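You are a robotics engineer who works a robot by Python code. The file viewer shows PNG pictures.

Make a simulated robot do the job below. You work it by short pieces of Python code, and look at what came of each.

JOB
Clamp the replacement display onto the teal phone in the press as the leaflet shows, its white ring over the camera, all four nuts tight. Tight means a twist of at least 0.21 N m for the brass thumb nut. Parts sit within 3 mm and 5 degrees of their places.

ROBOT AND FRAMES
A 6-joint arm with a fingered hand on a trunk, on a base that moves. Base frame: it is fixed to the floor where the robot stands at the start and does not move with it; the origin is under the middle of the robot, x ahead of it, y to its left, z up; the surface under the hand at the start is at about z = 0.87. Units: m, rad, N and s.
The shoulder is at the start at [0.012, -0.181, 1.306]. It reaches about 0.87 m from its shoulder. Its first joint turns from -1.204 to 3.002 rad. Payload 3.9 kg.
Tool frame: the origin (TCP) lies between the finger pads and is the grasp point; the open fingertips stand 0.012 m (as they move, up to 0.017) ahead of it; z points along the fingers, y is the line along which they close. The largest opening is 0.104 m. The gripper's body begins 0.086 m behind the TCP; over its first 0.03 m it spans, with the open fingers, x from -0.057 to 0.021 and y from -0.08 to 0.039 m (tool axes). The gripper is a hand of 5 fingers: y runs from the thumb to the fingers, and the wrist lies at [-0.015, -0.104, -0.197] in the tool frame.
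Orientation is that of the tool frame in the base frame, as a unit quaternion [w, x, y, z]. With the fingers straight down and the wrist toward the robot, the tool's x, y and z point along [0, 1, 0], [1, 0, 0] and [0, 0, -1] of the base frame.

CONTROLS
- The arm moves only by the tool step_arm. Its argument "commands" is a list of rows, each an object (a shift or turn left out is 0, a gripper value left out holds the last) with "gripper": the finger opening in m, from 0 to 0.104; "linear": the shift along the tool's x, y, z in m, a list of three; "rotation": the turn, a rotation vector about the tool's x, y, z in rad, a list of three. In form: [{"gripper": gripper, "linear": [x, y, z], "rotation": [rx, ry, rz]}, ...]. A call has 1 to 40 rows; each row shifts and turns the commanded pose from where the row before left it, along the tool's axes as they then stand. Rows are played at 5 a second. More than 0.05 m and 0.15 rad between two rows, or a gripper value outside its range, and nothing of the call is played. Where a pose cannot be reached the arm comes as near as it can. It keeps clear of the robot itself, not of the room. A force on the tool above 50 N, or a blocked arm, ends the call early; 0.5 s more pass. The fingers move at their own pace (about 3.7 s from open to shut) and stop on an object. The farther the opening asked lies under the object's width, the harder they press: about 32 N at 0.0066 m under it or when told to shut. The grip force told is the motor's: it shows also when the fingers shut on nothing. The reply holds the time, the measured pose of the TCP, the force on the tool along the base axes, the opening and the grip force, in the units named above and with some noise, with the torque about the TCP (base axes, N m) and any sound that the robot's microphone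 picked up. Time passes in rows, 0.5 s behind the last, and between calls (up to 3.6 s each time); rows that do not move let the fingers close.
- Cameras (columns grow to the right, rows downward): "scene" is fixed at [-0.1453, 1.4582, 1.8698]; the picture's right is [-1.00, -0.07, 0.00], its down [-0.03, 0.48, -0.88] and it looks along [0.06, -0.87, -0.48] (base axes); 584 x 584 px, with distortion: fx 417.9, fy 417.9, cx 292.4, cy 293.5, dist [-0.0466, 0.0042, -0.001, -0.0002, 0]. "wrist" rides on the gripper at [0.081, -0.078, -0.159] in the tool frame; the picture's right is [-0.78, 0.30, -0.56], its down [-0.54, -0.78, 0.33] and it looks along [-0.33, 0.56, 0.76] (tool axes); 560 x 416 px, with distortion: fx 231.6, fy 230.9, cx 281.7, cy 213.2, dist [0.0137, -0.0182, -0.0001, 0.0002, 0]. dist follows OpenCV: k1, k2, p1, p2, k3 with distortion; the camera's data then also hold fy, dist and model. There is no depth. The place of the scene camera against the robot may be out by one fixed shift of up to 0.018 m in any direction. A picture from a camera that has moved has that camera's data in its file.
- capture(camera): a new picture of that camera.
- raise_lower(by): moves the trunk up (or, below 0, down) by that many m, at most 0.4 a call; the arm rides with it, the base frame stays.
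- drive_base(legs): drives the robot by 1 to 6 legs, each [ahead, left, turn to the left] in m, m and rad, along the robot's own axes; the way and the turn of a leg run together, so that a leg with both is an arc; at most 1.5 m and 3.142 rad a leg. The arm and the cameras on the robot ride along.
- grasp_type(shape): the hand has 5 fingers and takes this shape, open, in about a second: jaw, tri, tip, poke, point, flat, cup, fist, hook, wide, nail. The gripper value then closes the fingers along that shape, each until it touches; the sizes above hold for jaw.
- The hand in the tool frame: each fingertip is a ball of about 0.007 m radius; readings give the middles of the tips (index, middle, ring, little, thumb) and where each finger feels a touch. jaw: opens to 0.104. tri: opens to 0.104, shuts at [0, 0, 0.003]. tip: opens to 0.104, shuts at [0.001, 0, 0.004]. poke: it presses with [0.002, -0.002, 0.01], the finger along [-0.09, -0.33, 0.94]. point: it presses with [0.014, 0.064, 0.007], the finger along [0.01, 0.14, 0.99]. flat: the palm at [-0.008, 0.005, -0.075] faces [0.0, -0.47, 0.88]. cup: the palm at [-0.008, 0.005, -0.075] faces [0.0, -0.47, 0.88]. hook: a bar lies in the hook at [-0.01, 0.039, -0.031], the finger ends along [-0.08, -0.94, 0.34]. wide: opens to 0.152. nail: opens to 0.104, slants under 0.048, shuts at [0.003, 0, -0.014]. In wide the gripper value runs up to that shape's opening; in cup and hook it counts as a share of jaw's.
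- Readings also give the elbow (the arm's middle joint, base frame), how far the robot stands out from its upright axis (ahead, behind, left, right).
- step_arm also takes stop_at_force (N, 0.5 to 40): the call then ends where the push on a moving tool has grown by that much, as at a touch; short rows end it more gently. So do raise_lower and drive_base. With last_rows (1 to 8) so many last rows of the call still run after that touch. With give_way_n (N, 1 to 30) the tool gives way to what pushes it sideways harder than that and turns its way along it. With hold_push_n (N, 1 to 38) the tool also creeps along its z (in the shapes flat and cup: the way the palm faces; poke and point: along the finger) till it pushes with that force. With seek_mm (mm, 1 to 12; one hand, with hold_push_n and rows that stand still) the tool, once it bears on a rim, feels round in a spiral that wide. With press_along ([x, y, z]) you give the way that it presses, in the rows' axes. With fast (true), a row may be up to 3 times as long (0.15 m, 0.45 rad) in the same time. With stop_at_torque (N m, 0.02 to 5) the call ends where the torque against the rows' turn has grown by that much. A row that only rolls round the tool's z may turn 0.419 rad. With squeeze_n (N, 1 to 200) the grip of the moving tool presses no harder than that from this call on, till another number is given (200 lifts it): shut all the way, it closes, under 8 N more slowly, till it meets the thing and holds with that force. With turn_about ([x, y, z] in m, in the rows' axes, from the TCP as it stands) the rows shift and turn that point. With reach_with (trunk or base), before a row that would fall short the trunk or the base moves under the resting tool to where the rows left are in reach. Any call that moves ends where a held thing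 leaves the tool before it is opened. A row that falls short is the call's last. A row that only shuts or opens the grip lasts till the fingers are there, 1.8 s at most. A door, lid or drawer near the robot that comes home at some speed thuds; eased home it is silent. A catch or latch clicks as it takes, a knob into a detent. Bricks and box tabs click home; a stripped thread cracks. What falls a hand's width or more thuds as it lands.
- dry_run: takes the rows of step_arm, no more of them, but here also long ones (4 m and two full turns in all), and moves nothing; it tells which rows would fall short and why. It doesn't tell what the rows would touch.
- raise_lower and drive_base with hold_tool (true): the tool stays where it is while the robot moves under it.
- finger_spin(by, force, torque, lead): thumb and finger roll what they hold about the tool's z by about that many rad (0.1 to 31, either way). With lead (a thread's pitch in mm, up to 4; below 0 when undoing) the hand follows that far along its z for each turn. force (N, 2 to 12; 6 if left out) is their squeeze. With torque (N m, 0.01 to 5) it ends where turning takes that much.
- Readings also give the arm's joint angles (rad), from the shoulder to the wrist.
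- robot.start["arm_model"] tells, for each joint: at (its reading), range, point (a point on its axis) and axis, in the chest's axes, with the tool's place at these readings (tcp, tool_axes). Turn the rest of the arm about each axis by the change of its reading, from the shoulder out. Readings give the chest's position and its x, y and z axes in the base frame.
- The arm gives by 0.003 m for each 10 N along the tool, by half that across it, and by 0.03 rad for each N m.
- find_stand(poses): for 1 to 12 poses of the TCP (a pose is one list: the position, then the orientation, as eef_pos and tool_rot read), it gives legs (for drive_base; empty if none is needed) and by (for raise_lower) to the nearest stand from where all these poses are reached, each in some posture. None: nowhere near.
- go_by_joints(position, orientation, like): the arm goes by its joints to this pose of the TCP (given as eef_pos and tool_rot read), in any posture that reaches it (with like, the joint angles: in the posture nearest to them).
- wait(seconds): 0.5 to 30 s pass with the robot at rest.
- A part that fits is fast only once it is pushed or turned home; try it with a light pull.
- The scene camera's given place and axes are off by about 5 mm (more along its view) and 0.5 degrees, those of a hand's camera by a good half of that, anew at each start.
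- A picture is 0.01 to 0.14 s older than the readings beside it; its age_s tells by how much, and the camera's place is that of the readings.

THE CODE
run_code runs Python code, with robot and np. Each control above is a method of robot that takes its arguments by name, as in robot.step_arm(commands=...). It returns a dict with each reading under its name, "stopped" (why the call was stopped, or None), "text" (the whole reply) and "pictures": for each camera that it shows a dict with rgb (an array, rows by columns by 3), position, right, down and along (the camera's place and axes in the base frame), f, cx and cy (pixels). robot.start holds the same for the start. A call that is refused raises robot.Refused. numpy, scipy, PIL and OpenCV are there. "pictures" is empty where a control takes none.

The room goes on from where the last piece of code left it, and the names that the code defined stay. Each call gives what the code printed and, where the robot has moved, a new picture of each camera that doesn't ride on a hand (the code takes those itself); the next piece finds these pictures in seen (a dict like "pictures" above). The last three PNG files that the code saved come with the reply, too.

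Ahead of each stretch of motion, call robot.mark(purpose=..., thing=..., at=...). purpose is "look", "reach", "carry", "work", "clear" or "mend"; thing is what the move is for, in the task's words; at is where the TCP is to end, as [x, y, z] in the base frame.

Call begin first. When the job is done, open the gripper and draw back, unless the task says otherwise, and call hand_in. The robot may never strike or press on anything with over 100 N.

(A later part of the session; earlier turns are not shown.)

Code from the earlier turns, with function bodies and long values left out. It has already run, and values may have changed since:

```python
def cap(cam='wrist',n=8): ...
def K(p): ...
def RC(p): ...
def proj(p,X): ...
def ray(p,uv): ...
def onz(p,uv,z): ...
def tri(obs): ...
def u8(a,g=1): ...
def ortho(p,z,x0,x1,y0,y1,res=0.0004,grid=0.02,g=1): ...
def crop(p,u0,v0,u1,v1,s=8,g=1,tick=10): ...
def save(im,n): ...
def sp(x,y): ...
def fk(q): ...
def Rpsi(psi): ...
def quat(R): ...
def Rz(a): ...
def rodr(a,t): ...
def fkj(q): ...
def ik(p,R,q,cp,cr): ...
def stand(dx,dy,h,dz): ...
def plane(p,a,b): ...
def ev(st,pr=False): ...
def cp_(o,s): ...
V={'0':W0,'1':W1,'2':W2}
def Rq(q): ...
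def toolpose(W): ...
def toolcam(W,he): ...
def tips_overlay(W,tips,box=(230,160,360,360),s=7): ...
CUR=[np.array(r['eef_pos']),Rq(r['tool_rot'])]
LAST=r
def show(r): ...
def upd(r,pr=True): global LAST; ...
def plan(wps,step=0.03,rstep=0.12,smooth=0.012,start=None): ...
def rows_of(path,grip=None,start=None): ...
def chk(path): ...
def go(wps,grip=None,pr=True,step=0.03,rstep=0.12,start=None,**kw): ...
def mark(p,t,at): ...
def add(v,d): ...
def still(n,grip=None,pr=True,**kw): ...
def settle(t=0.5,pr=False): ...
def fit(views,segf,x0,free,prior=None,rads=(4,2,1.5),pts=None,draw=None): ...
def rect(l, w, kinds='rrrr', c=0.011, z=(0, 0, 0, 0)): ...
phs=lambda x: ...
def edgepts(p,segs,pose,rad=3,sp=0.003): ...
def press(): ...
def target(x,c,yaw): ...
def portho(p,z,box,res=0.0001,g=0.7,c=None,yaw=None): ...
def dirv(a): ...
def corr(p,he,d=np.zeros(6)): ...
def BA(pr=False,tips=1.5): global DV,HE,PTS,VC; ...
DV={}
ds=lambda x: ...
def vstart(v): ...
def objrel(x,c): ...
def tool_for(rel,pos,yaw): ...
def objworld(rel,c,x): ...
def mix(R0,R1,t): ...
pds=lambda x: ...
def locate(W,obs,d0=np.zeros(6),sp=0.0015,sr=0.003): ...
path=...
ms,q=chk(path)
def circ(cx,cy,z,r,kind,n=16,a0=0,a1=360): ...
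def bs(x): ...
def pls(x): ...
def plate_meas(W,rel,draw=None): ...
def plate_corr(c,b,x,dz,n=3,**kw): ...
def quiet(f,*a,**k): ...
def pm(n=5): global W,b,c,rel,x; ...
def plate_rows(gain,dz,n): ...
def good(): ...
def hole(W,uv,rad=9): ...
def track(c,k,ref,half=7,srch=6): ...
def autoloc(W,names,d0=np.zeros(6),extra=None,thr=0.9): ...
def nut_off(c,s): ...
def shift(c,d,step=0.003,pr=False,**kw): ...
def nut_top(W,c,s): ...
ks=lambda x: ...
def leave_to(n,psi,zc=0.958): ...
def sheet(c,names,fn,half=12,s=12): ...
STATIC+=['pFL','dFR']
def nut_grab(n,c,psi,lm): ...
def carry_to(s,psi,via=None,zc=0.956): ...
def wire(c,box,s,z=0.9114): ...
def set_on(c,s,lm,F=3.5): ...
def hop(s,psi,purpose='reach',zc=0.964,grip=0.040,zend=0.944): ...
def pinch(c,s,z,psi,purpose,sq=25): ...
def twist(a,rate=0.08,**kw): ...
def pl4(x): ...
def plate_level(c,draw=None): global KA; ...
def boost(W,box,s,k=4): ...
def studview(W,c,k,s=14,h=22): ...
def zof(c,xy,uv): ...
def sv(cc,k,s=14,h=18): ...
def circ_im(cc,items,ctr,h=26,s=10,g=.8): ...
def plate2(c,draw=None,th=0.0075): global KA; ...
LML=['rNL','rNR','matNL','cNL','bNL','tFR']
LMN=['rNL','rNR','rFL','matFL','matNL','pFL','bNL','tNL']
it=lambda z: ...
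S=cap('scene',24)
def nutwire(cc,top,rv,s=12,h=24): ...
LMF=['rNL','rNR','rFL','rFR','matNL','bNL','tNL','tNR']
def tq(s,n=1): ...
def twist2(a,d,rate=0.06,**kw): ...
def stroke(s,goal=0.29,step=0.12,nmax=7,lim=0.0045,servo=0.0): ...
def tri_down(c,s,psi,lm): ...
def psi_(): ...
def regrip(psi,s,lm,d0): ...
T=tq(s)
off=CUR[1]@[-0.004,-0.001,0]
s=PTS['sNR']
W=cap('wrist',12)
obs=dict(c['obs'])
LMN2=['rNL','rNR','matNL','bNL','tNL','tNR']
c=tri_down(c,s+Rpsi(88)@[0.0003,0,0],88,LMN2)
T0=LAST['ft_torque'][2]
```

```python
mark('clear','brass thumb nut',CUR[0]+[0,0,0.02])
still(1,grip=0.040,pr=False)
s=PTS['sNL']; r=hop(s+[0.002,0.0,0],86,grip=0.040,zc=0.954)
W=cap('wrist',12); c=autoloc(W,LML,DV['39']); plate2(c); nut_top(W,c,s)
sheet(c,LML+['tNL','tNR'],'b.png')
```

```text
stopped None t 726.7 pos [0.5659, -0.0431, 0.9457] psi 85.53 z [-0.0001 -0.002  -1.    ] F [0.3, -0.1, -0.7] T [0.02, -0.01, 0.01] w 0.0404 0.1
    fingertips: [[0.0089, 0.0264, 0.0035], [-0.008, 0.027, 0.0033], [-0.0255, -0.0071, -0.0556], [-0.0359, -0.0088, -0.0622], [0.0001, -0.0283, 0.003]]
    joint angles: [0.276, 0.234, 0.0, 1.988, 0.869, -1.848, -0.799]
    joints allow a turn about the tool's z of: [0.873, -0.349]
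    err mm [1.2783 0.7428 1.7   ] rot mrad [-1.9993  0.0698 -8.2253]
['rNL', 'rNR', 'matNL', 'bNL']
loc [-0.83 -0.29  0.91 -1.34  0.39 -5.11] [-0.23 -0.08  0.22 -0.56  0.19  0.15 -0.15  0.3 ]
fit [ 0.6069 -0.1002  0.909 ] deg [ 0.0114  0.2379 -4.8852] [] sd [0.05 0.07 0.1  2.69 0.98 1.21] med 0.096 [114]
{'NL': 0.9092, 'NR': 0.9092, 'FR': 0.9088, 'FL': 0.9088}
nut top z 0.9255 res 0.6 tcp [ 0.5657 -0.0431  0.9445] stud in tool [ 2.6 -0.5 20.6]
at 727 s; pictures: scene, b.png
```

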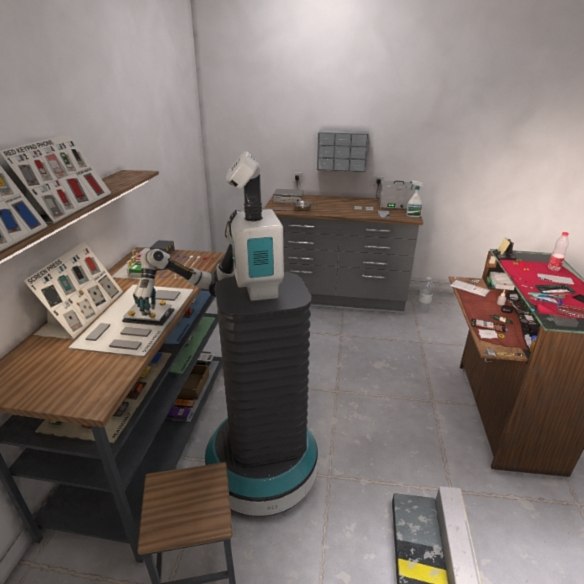

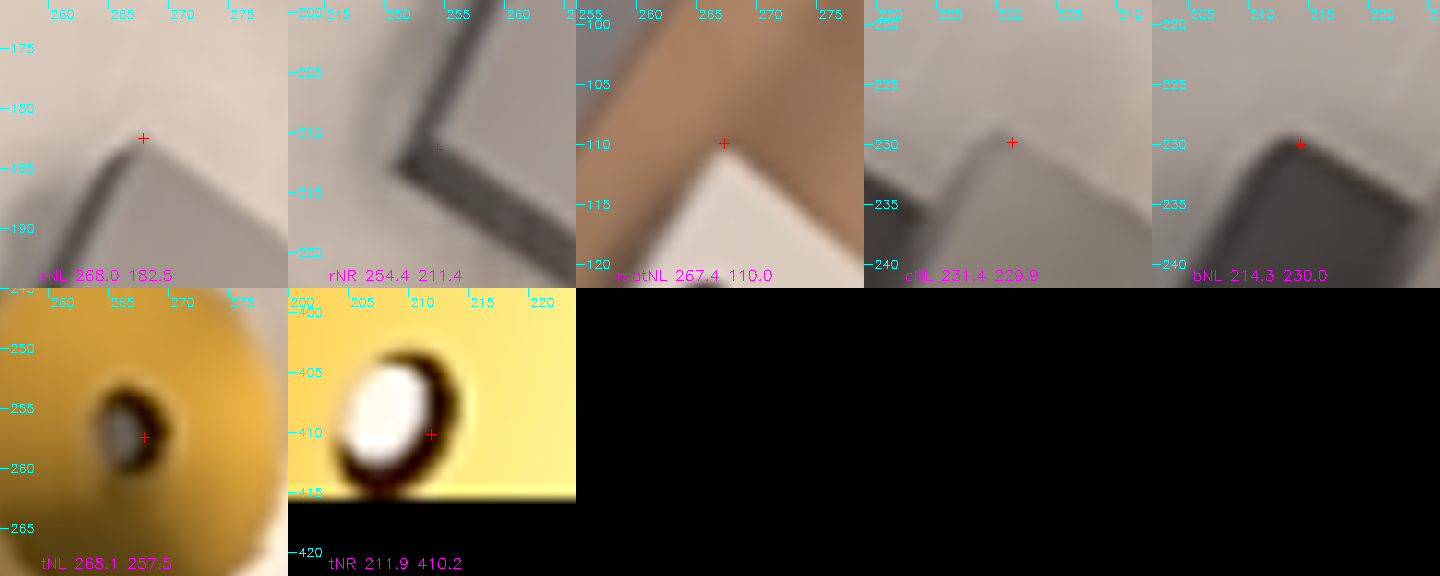

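```python
obs={'rNL':[267.9,182.4],'rNR':[254.2,211.2],'matNL':[267.3,110.0],'bNL':[213.7,229.4],'tNL':[266.9,256.9],'tNR':[209.0,409.3]}
obs={k:np.array(v) for k,v in obs.items()}; c=locate(W,obs,np.zeros(6)); plate2(c); print(c['tp'])
LML2=['rNL','rNR','matNL','bNL','tNL','tNR']
V['45']=W; DV['45']=c['d']; VC['45']=c; add('45',{k:proj(c,PTS[k])[0] for k in LML2})
c=tri_down(c,s+Rpsi(86)@[0.0003,0,0],86,LML2[:-1])
T0=LAST['ft_torque'][2]
r=twist(0.3,0.06,stop_at_torque=float(np.clip(0.22-T0,0.1,0.3)))
Ts=stroke(s,nmax=4,goal=0.28,step=0.1)
```

```text
loc [ 0.31 -0.34  1.12 -1.96  2.41  1.72] [-0.18 -0.03 -0.27 -0.11  0.43  0.1  -0.15 -0.06  0.03  0.04  0.18  0.04]
fit [ 0.6084 -0.1     0.9091] deg [-0.0513  0.3595 -4.4995] [] sd [0.05 0.07 0.1  2.67 0.97 1.21] med 0.098 [114]
{'NL': 0.9094, 'NR': 0.9095, 'FR': 0.9089, 'FL': 0.9088}
[ 0.5668 -0.0431  0.9447]
['rNL', 'rNR', 'matNL', 'bNL']
loc [ 0.36 -1.32 -0.31 -3.77  1.64  1.16] [-0.12 -0.06  0.16 -0.07  0.03  0.1  -0.07  0.06]
err [-0.3074  0.3149  0.5334] hole px [[281.6247 253.745 ]]
stopped None t 730.2 pos [0.5633, -0.0442, 0.9253] psi 85.99 z [ 0.0081  0.0017 -1.    ] F [0.1, -3.4, 0.9] T [0.0, 0.03, 0.0] w 0.0191 24.7
    mean force: [0.42, -2.74, 0.62]
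    fingertips: [[0.0092, 0.016, 0.0045], [-0.0092, 0.0155, 0.0026], [-0.0242, -0.0068, -0.0639], [-0.0355, -0.0068, -0.0687], [-0.0007, -0.0169, 0.002]]
    touch: [[0.0072, 0.0114, 0.0045], [-0.0074, 0.0111, 0.0015], -, -, [0.0009, -0.0127, 0.0028]]
    joint angles: [0.241, 0.223, 0.0, 1.97, 0.846, -1.808, -0.85]
    joints allow a turn about the tool's z of: [0.873, -0.349]
psi 73.1 T [0.03, -0.01, 0.28] F [-0.8, -1.2, 1.4] [0.5628, -0.0453, 0.9261] [[0.0074, 0.0132, 0.0031], [-0.0074, 0.0129, 0.0031], None, None, [-0.0021, -0.0129, 0.0024]] stopped in row 5: the torque grew by the amount asked; the commanded pose is now the measured one []
t 732.6 psi 67.2 T 0.24 Ftool [-3.3 -2.5  0.3] dtool [-1.2 -1.1  0.6] tipx [0.0103, -0.0095, -0.0022] 25.1 None []
t 733.4 psi 61.8 T 0.24 Ftool [-0.5 -2.6 -0.1] dtool [0.3 0.5 0.9] tipx [0.01, -0.0096, 0.0042] 24.8 None []
t 734.1 psi 55.9 T 0.27 Ftool [ 1.1 -4.  -0.1] dtool [ 1.1 -1.   0.8] tipx [0.01, -0.0092, 0.0029] 25.2 None []
t 735.0 psi 50.2 T 0.32 Ftool [ 2.2 -4.3  0.7] dtool [ 2.1 -0.6  0.7] tipx [0.0105, -0.0092, -0.0003] 25.3 None []
at 735 s; pictures: scene, b.png, a.png
```

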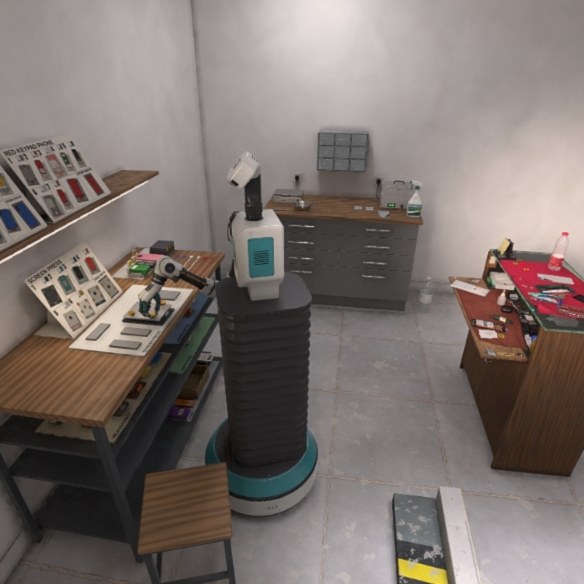

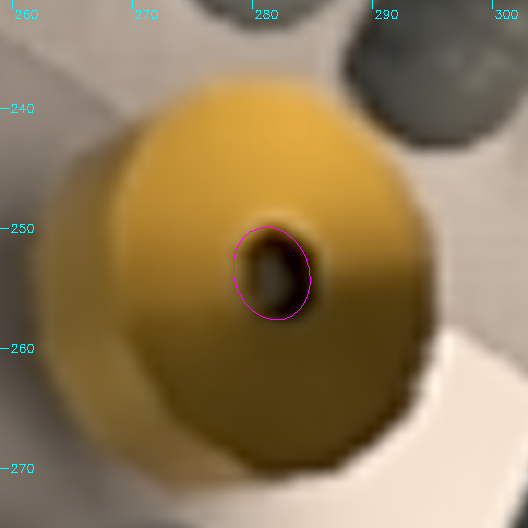

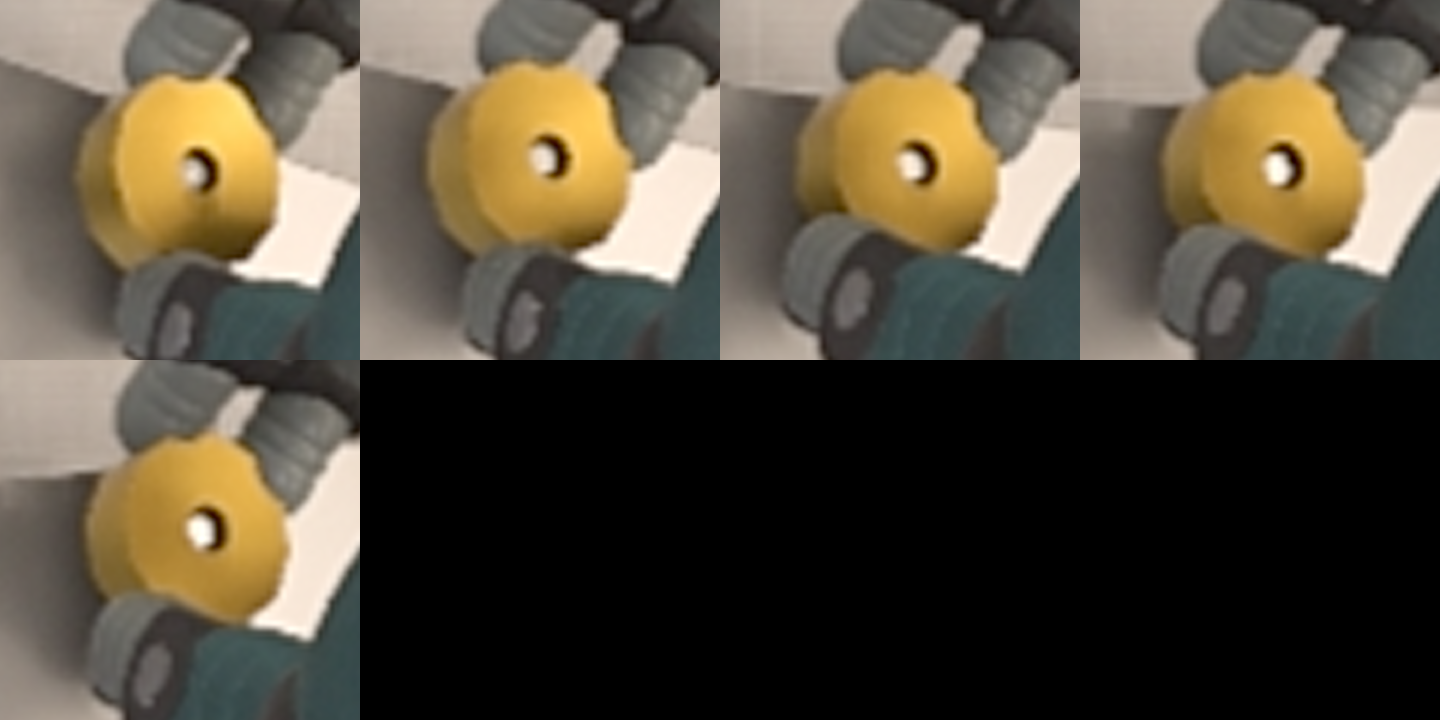

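```python
mark('clear','brass thumb nut',CUR[0]+[0,0,0.02])
still(1,grip=0.040,pr=False)
s=PTS['sFL']; r=hop(s+[0.001,0.0,0],88,grip=0.040,zc=0.958)
W=cap('wrist',12); c=autoloc(W,LMF,DV['41']); plate2(c); nut_top(W,c,s)
assert len(c['obs'])>=4
c=tri_down(c,s,88,LMF)
T0=LAST['ft_torque'][2]
r=twist(0.42,0.06,stop_at_torque=float(np.clip(0.26-T0,0.15,0.33))); T=tq(s)
```

```text
stopped None t 740.4 pos [0.659, -0.0532, 0.944] psi 86.22 z [-0.0042 -0.0059 -1.    ] F [0.2, -0.7, -0.4] T [0.01, -0.02, -0.04] w 0.0401 0.0
    fingertips: [[0.008, 0.0271, 0.0036], [-0.0083, 0.0277, 0.0035], [-0.0248, -0.0074, -0.0558], [-0.0356, -0.0081, -0.0619], [0.0007, -0.0284, 0.0027]]
    joint angles: [0.541, 0.248, 0.0, 1.567, 0.857, -1.799, -0.974]
    joints allow a turn about the tool's z of: [1.571, -0.349]
    err mm [-0.3825 -1.9041  0.    ] rot mrad [ -5.9322   4.1061 -31.1353]
['rNL', 'rNR', 'matNL', 'bNL', 'tNL', 'tNR']
loc [0.57 0.47 0.25 1.99 0.01 3.64] [ 0.05 -0.1  -0.11 -0.44  0.01  0.09  0.17  0.24 -0.12  0.    0.01  0.04]
fit [ 0.6066 -0.1004  0.9103] deg [-0.0411  0.3258 -4.5122] [] sd [0.03 0.03 0.06 1.28 0.96 0.74] med 0.113 [141]
{'NL': 0.9105, 'NR': 0.9106, 'FR': 0.9101, 'FL': 0.91}
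nut top z 0.9292 res 12.7 tcp [ 0.6595 -0.0522  0.943 ] stud in tool [ 0.8  1.3 18.9]
['rNL', 'rNR', 'matNL', 'bNL', 'tNL', 'tNR']
loc [-0.49 -0.24  0.74  3.81 -0.89  1.9 ] [-0.04  0.12  0.01 -0.66  0.04 -0.01  0.08  0.19 -0.02  0.05 -0.04 -0.01]
err [ 1.4193  0.7357 -0.8327] hole px [[281.0711 251.9855]]
stopped None t 743.8 pos [0.6611, -0.0531, 0.9258] psi 87.94 z [ 0.0039 -0.0061 -1.    ] F [1.8, -1.8, 0.5] T [0.03, 0.0, -0.07] w 0.0185 24.9
    mean force: [1.15, -1.66, -0.26]
    fingertips: [[0.0096, 0.0179, 0.0044], [-0.0097, 0.0126, 0.0025], [-0.0246, -0.0071, -0.0628], [-0.0355, -0.0079, -0.0677], [-0.0002, -0.0163, 0.002]]
    touch: [[0.009, 0.0146, 0.0041], [-0.0067, 0.0105, 0.0022], -, -, [-0.0002, -0.0116, 0.0017]]
    joint angles: [0.534, 0.236, 0.0, 1.522, 0.843, -1.773, -1.04]
    joints allow a turn about the tool's z of: [1.571, -0.349]
psi 64.5 T [0.06, 0.01, 0.16] F [-2.4, -3.4, -0.6] [0.6594, -0.0522, 0.9265] [[0.0071, 0.0125, 0.0033], [-0.0079, 0.0099, 0.0024], None, None, [-0.0041, -0.0119, 0.0021]] None []
Tz [0.16] F [ 1.27 -3.32 -0.58] off [ 4.  -3.   2.5] tips [[0.0086, 0.0159, 0.0044], [-0.0087, 0.0108, 0.0027]] [-0.0022, -0.0164, 0.0022] touch [[0.0074, 0.0125, 0.0039], [-0.0052, 0.0083, 0.0028], None, None, [-0.0009, -0.0118, 0.0019]]
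at 746 s; pictures: scene, b.png
```

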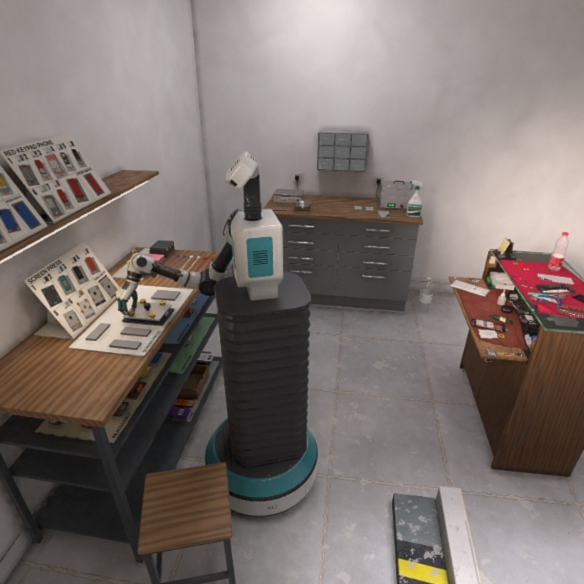

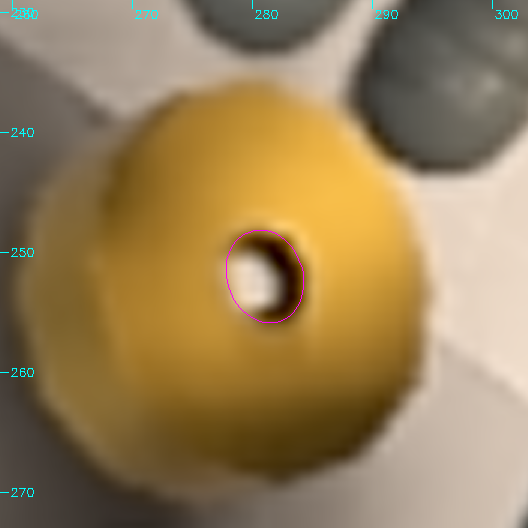

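```python
cFL0=c
Ts=stroke(s,nmax=7,goal=0.295,step=0.1)
```

```text
t 747.3 psi 58.8 T 0.24 Ftool [-7.3 -1.6  1.1] dtool [ 0.2 -0.5 -0.3] tipx [0.0086, -0.0088, -0.0048] 21.8 None []
t 748.2 psi 53.2 T 0.32 Ftool [-7.6 -1.4  0.9] dtool [ 1.9 -2.3 -0.1] tipx [0.0086, -0.0088, -0.0048] 21.1 None []
at 748 s; pictures: scene, a.png
```

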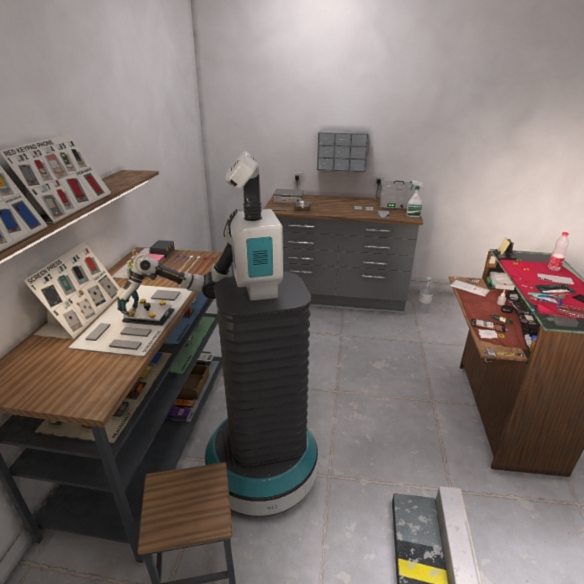

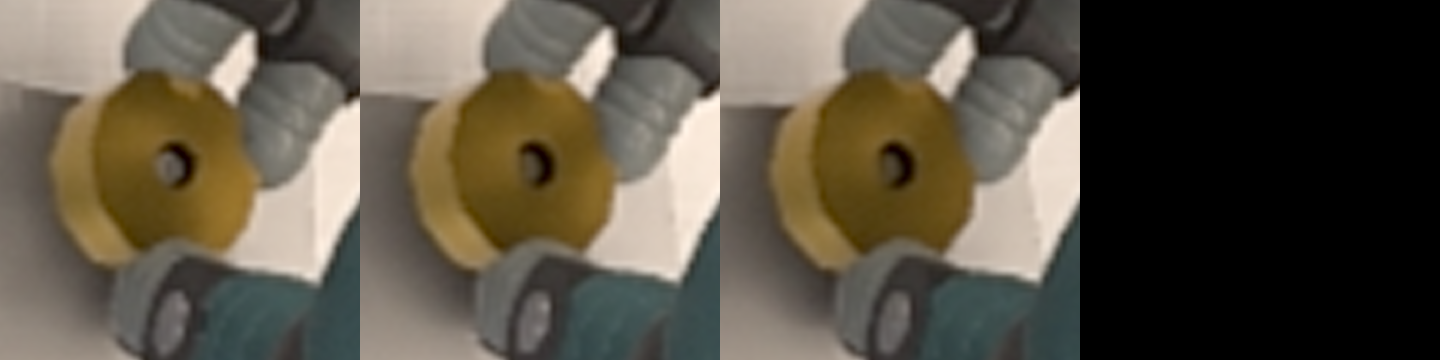

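```python
p=CUR[0].copy(); end=np.array([0.585,-0.19,1.07]); w=[(p+[0,0,0.02],None,0.012),(p+[-0.008,-0.015,0.06],None,0.025),(end,Rpsi(55),0.03)]
path=plan(w,0.03,0.12,start=None); ms,q=chk(path); print(ms,q); assert ms.min()>0.02
mark('clear','press',end)
still(1,grip=0.044,pr=False)
r=go(w,start=[p,path[0][1]],grip=0.06); settle()
W=cap('wrist',16); c=autoloc(W,STATIC+['bNL','tNL','tNR'],np.zeros(6)); plate2(c,'c.png')
save(crop(W,0,0,560,416,s=2.5,g=.8),'a.png')
S=cap('scene',16); save(crop(S,20,230,240,380,s=6,g=.9),'b.png')
```

```text
[ 0.44  0.41  0.36  0.31  0.31  0.33  0.4   0.34  0.3  -9.  ] [-0.1343  1.5888  0.      2.215   1.5127 -0.8074 -0.0206]
Traceback (most recent call last):
  File "code133", line 2, in <module>
    path=plan(w,0.03,0.12,start=None); ms,q=chk(path); print(ms,q); assert ms.min()>0.02
                                                                           ^^^^^^^^^^^^^
AssertionError
at 748 s; pictures: none, as the robot has not moved
```

```python
for end in ([0.61,-0.17,1.06],[0.62,-0.16,1.06],[0.61,-0.15,1.05],[0.62,-0.14,1.04]):
    end=np.array(end); w=[(p+[0,0,0.02],None,0.012),(p+[-0.006,-0.015,0.06],None,0.025),(end,Rpsi(55),0.03)]
    path=plan(w,0.03,0.12,start=None); ms,q=chk(path); print(end,ms,q)
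    if ms.min()>0.1: break
assert ms.min()>0.1
mark('clear','press',end)
still(1,grip=0.044,pr=False)
r=go(w,start=[p,path[0][1]],grip=0.06); settle()
W=cap('wrist',16); c=autoloc(W,STATIC+['bNL','tNL','tNR'],np.zeros(6)); plate2(c,'c.png')
save(crop(W,0,0,560,416,s=2.5,g=.8),'a.png')
S=cap('scene',16); save(crop(S,20,230,240,380,s=6,g=.9),'b.png')
```

```text
[ 0.61 -0.17  1.06] [0.44 0.41 0.37 0.32 0.31 0.33 0.39 0.39 0.38] [ 0.2121  0.9775  0.      2.1379  1.2418 -1.414  -0.1216]
stopped None t 753.0 pos [0.6088, -0.167, 1.0599] psi 54.25 z [-0.0032  0.0031 -1.    ] F [-0.4, -0.2, -0.8] T [0.01, 0.0, 0.01] w 0.0582 0.0
    fingertips: [[0.0086, 0.0366, 0.0036], [-0.0091, 0.0365, 0.0033], [-0.0257, -0.0072, -0.0558], [-0.0361, -0.0083, -0.0626], [-0.0001, -0.0382, 0.0034]]
    joint angles: [0.227, 0.942, 0.0, 2.149, 1.21, -1.45, -0.099]
    joints allow a turn about the tool's z of: [1.745, -0.873]
    err mm [-1.2  3.  -0.1] rot mrad [  3.1094   3.2126 -13.0348]
['rNL', 'rNR', 'rFL', 'rFR', 'dNL', 'matFL', 'matNL', 'leafBL', 'bNL']
loc [ 1.8  -0.9   0.03 -2.   -2.65  1.72] [ 0.1   0.04  0.72  0.35 -0.02 -0.02 -0.36 -0.22  0.21  0.15  0.11  0.55 -0.49  0.    0.03 -0.63 -0.09 -0.21]
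fit [ 0.6069 -0.1002  0.9097] deg [ 0.0639  0.414  -4.4637] [] sd [0.05 0.06 0.15 2.13 1.76 0.83] med 0.105 [204]
{'NL': 0.9101, 'NR': 0.9101, 'FR': 0.9094, 'FL': 0.9094}
at 754 s; pictures: scene, c.png, a.png, b.png
```

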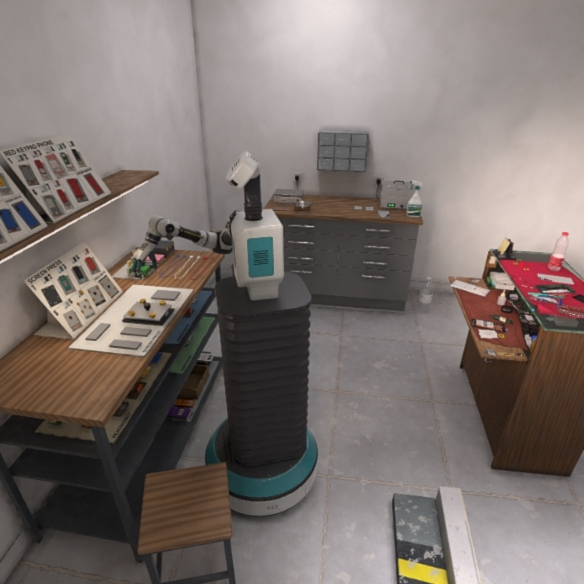

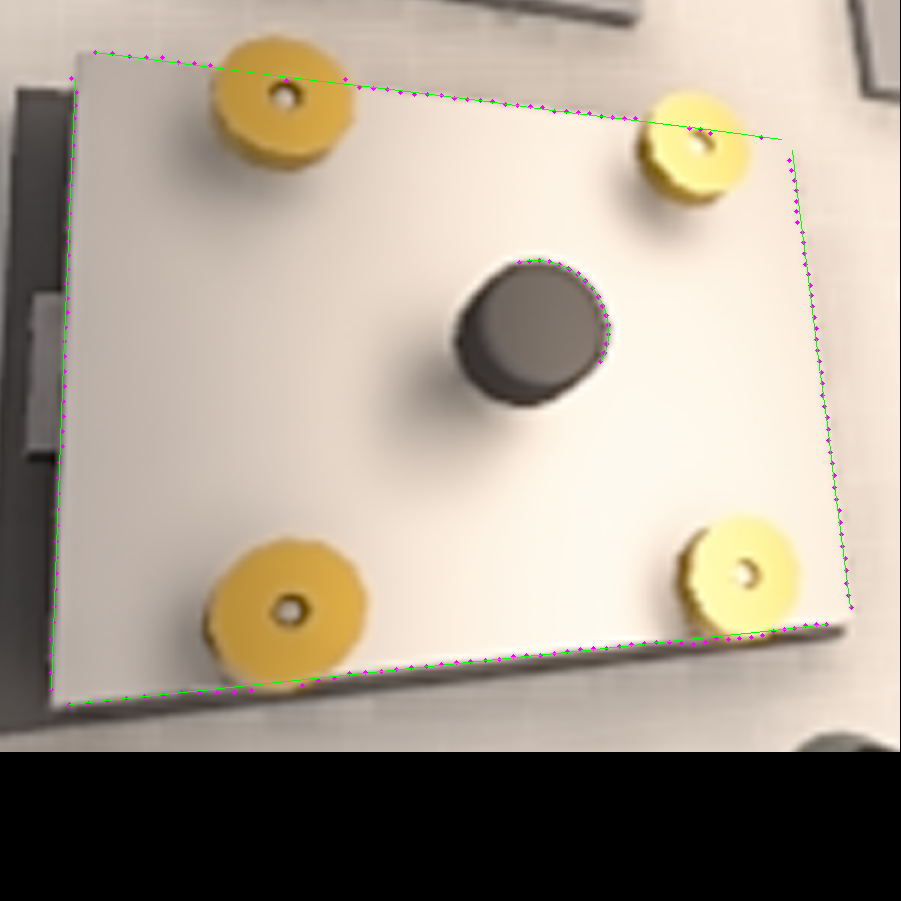

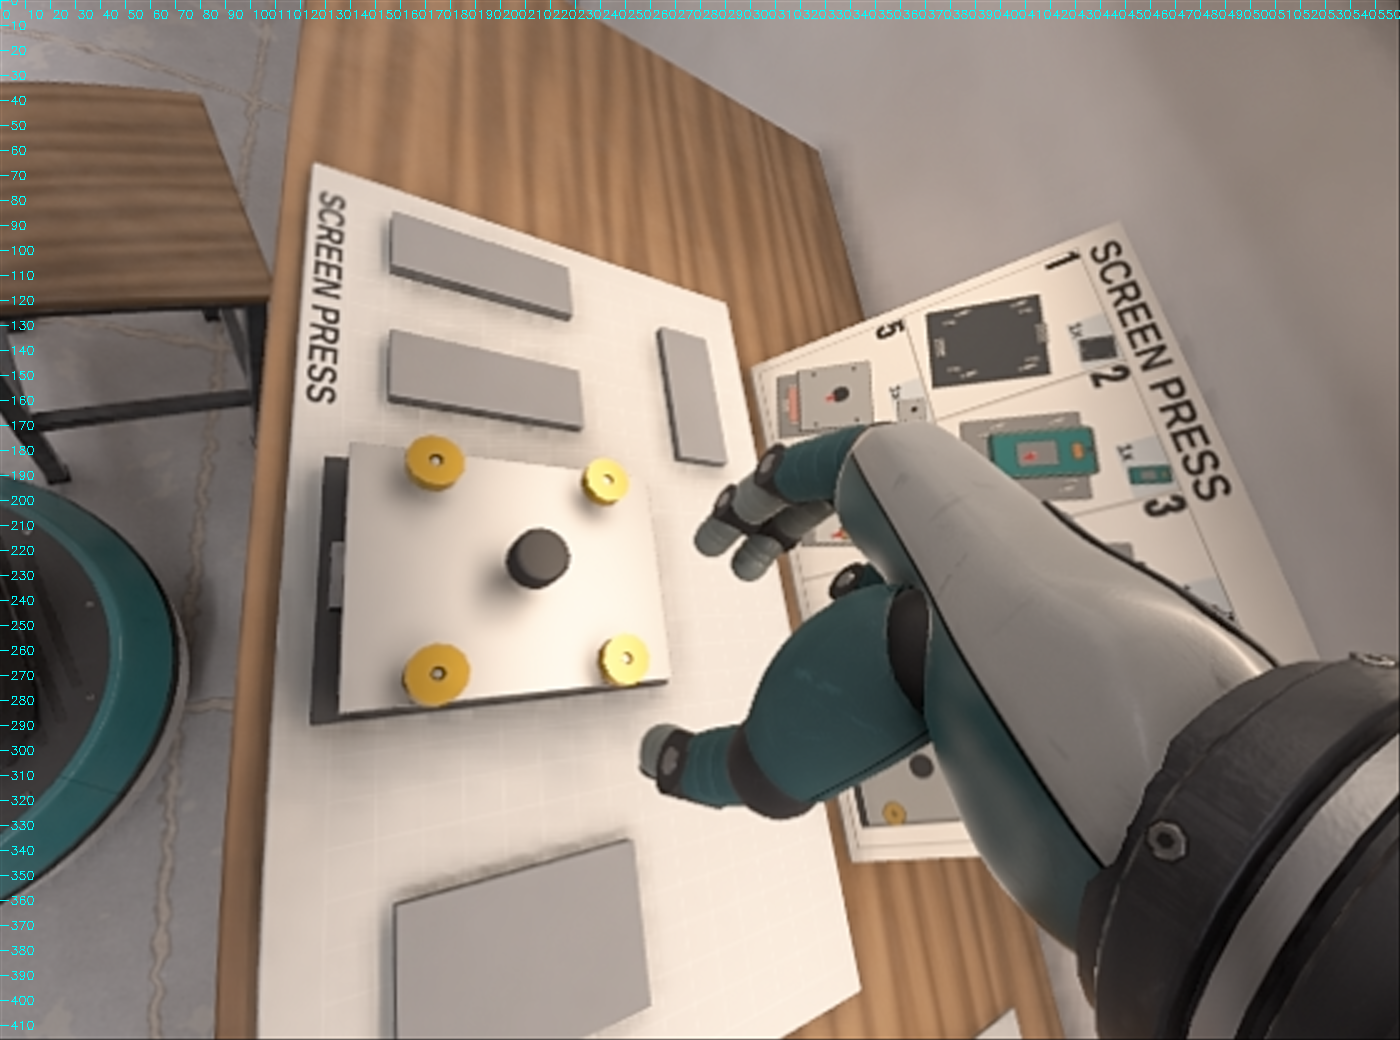

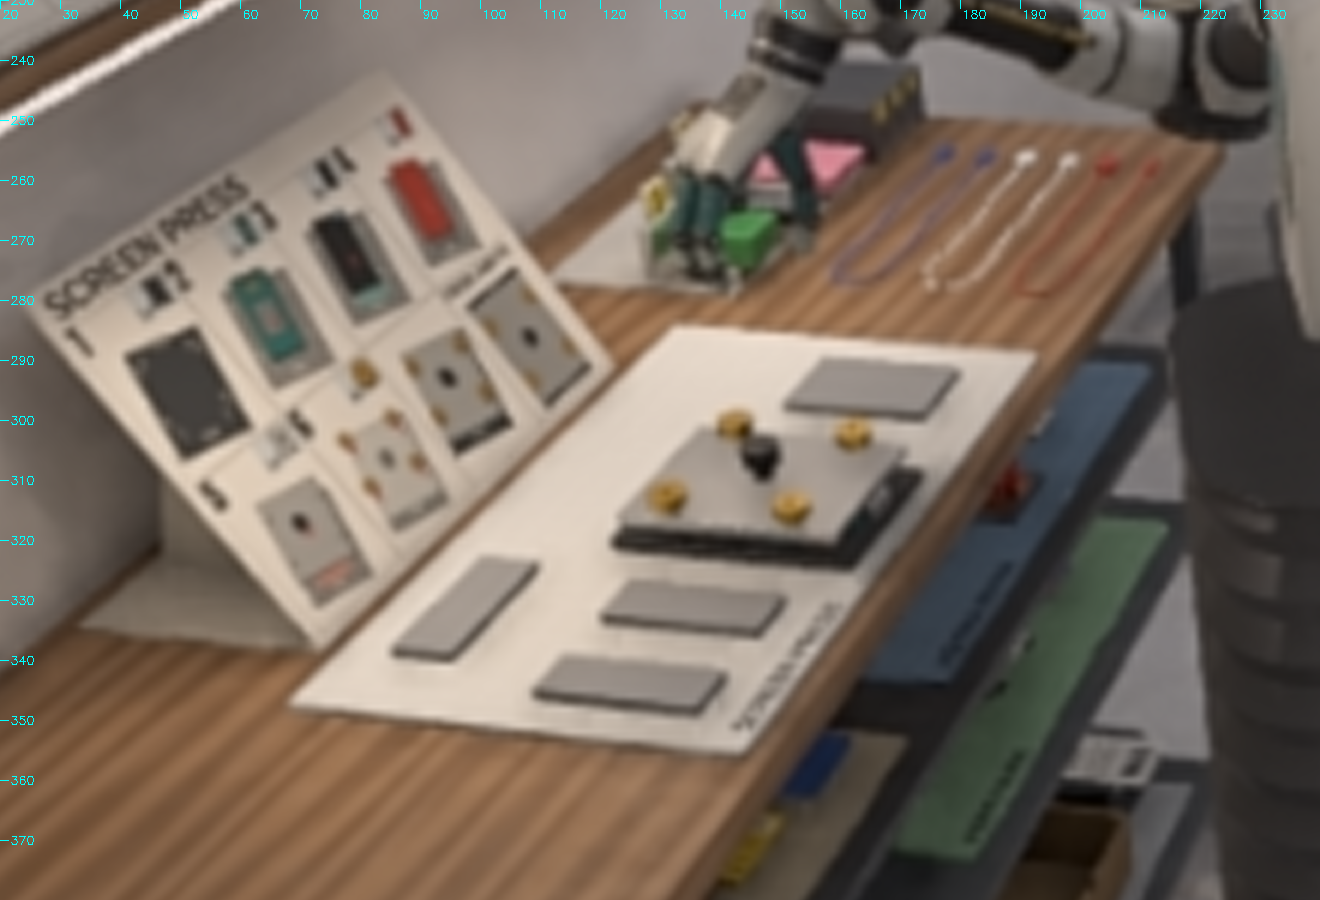

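```python
S0=dict(robot.start['pictures']['scene']); S0['rgb']=np.array(S0['rgb'],np.float32)
save(np.hstack([crop(w,0,200,260,560,s=3,g=.9,tick=0) for w in (S0,S)]),'a.png')
```

```text
at 754 s; pictures: a.png
```

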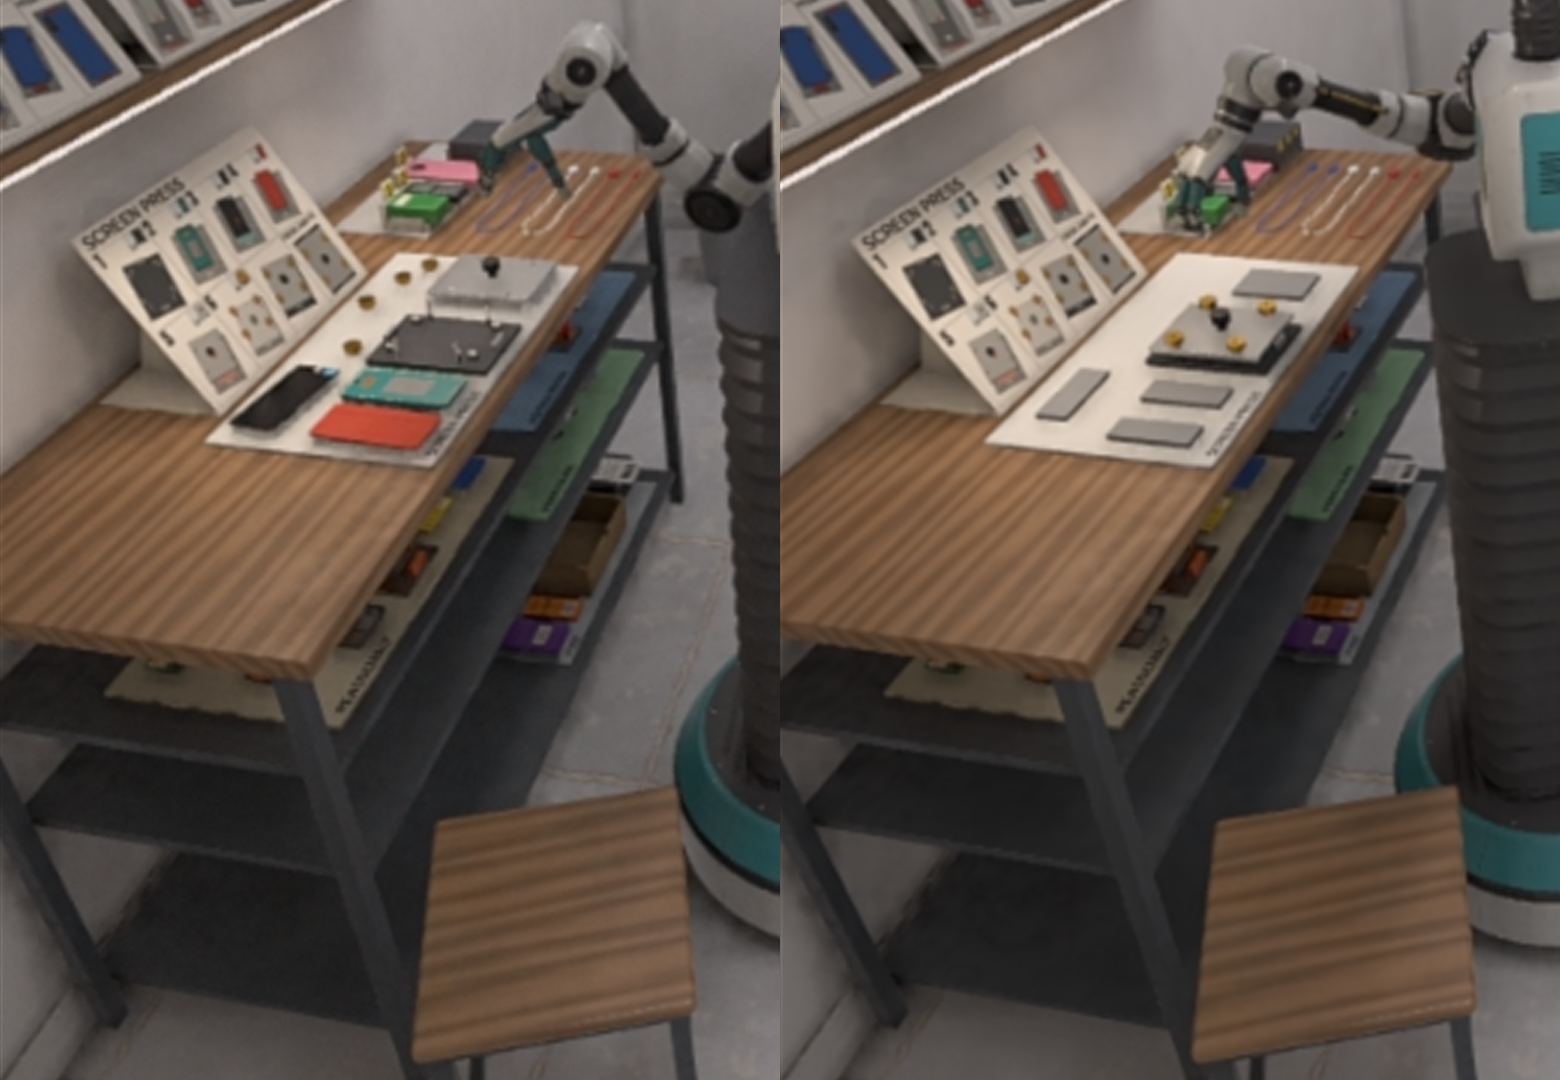

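Request:
hand_in()

```text
Handed in.
```

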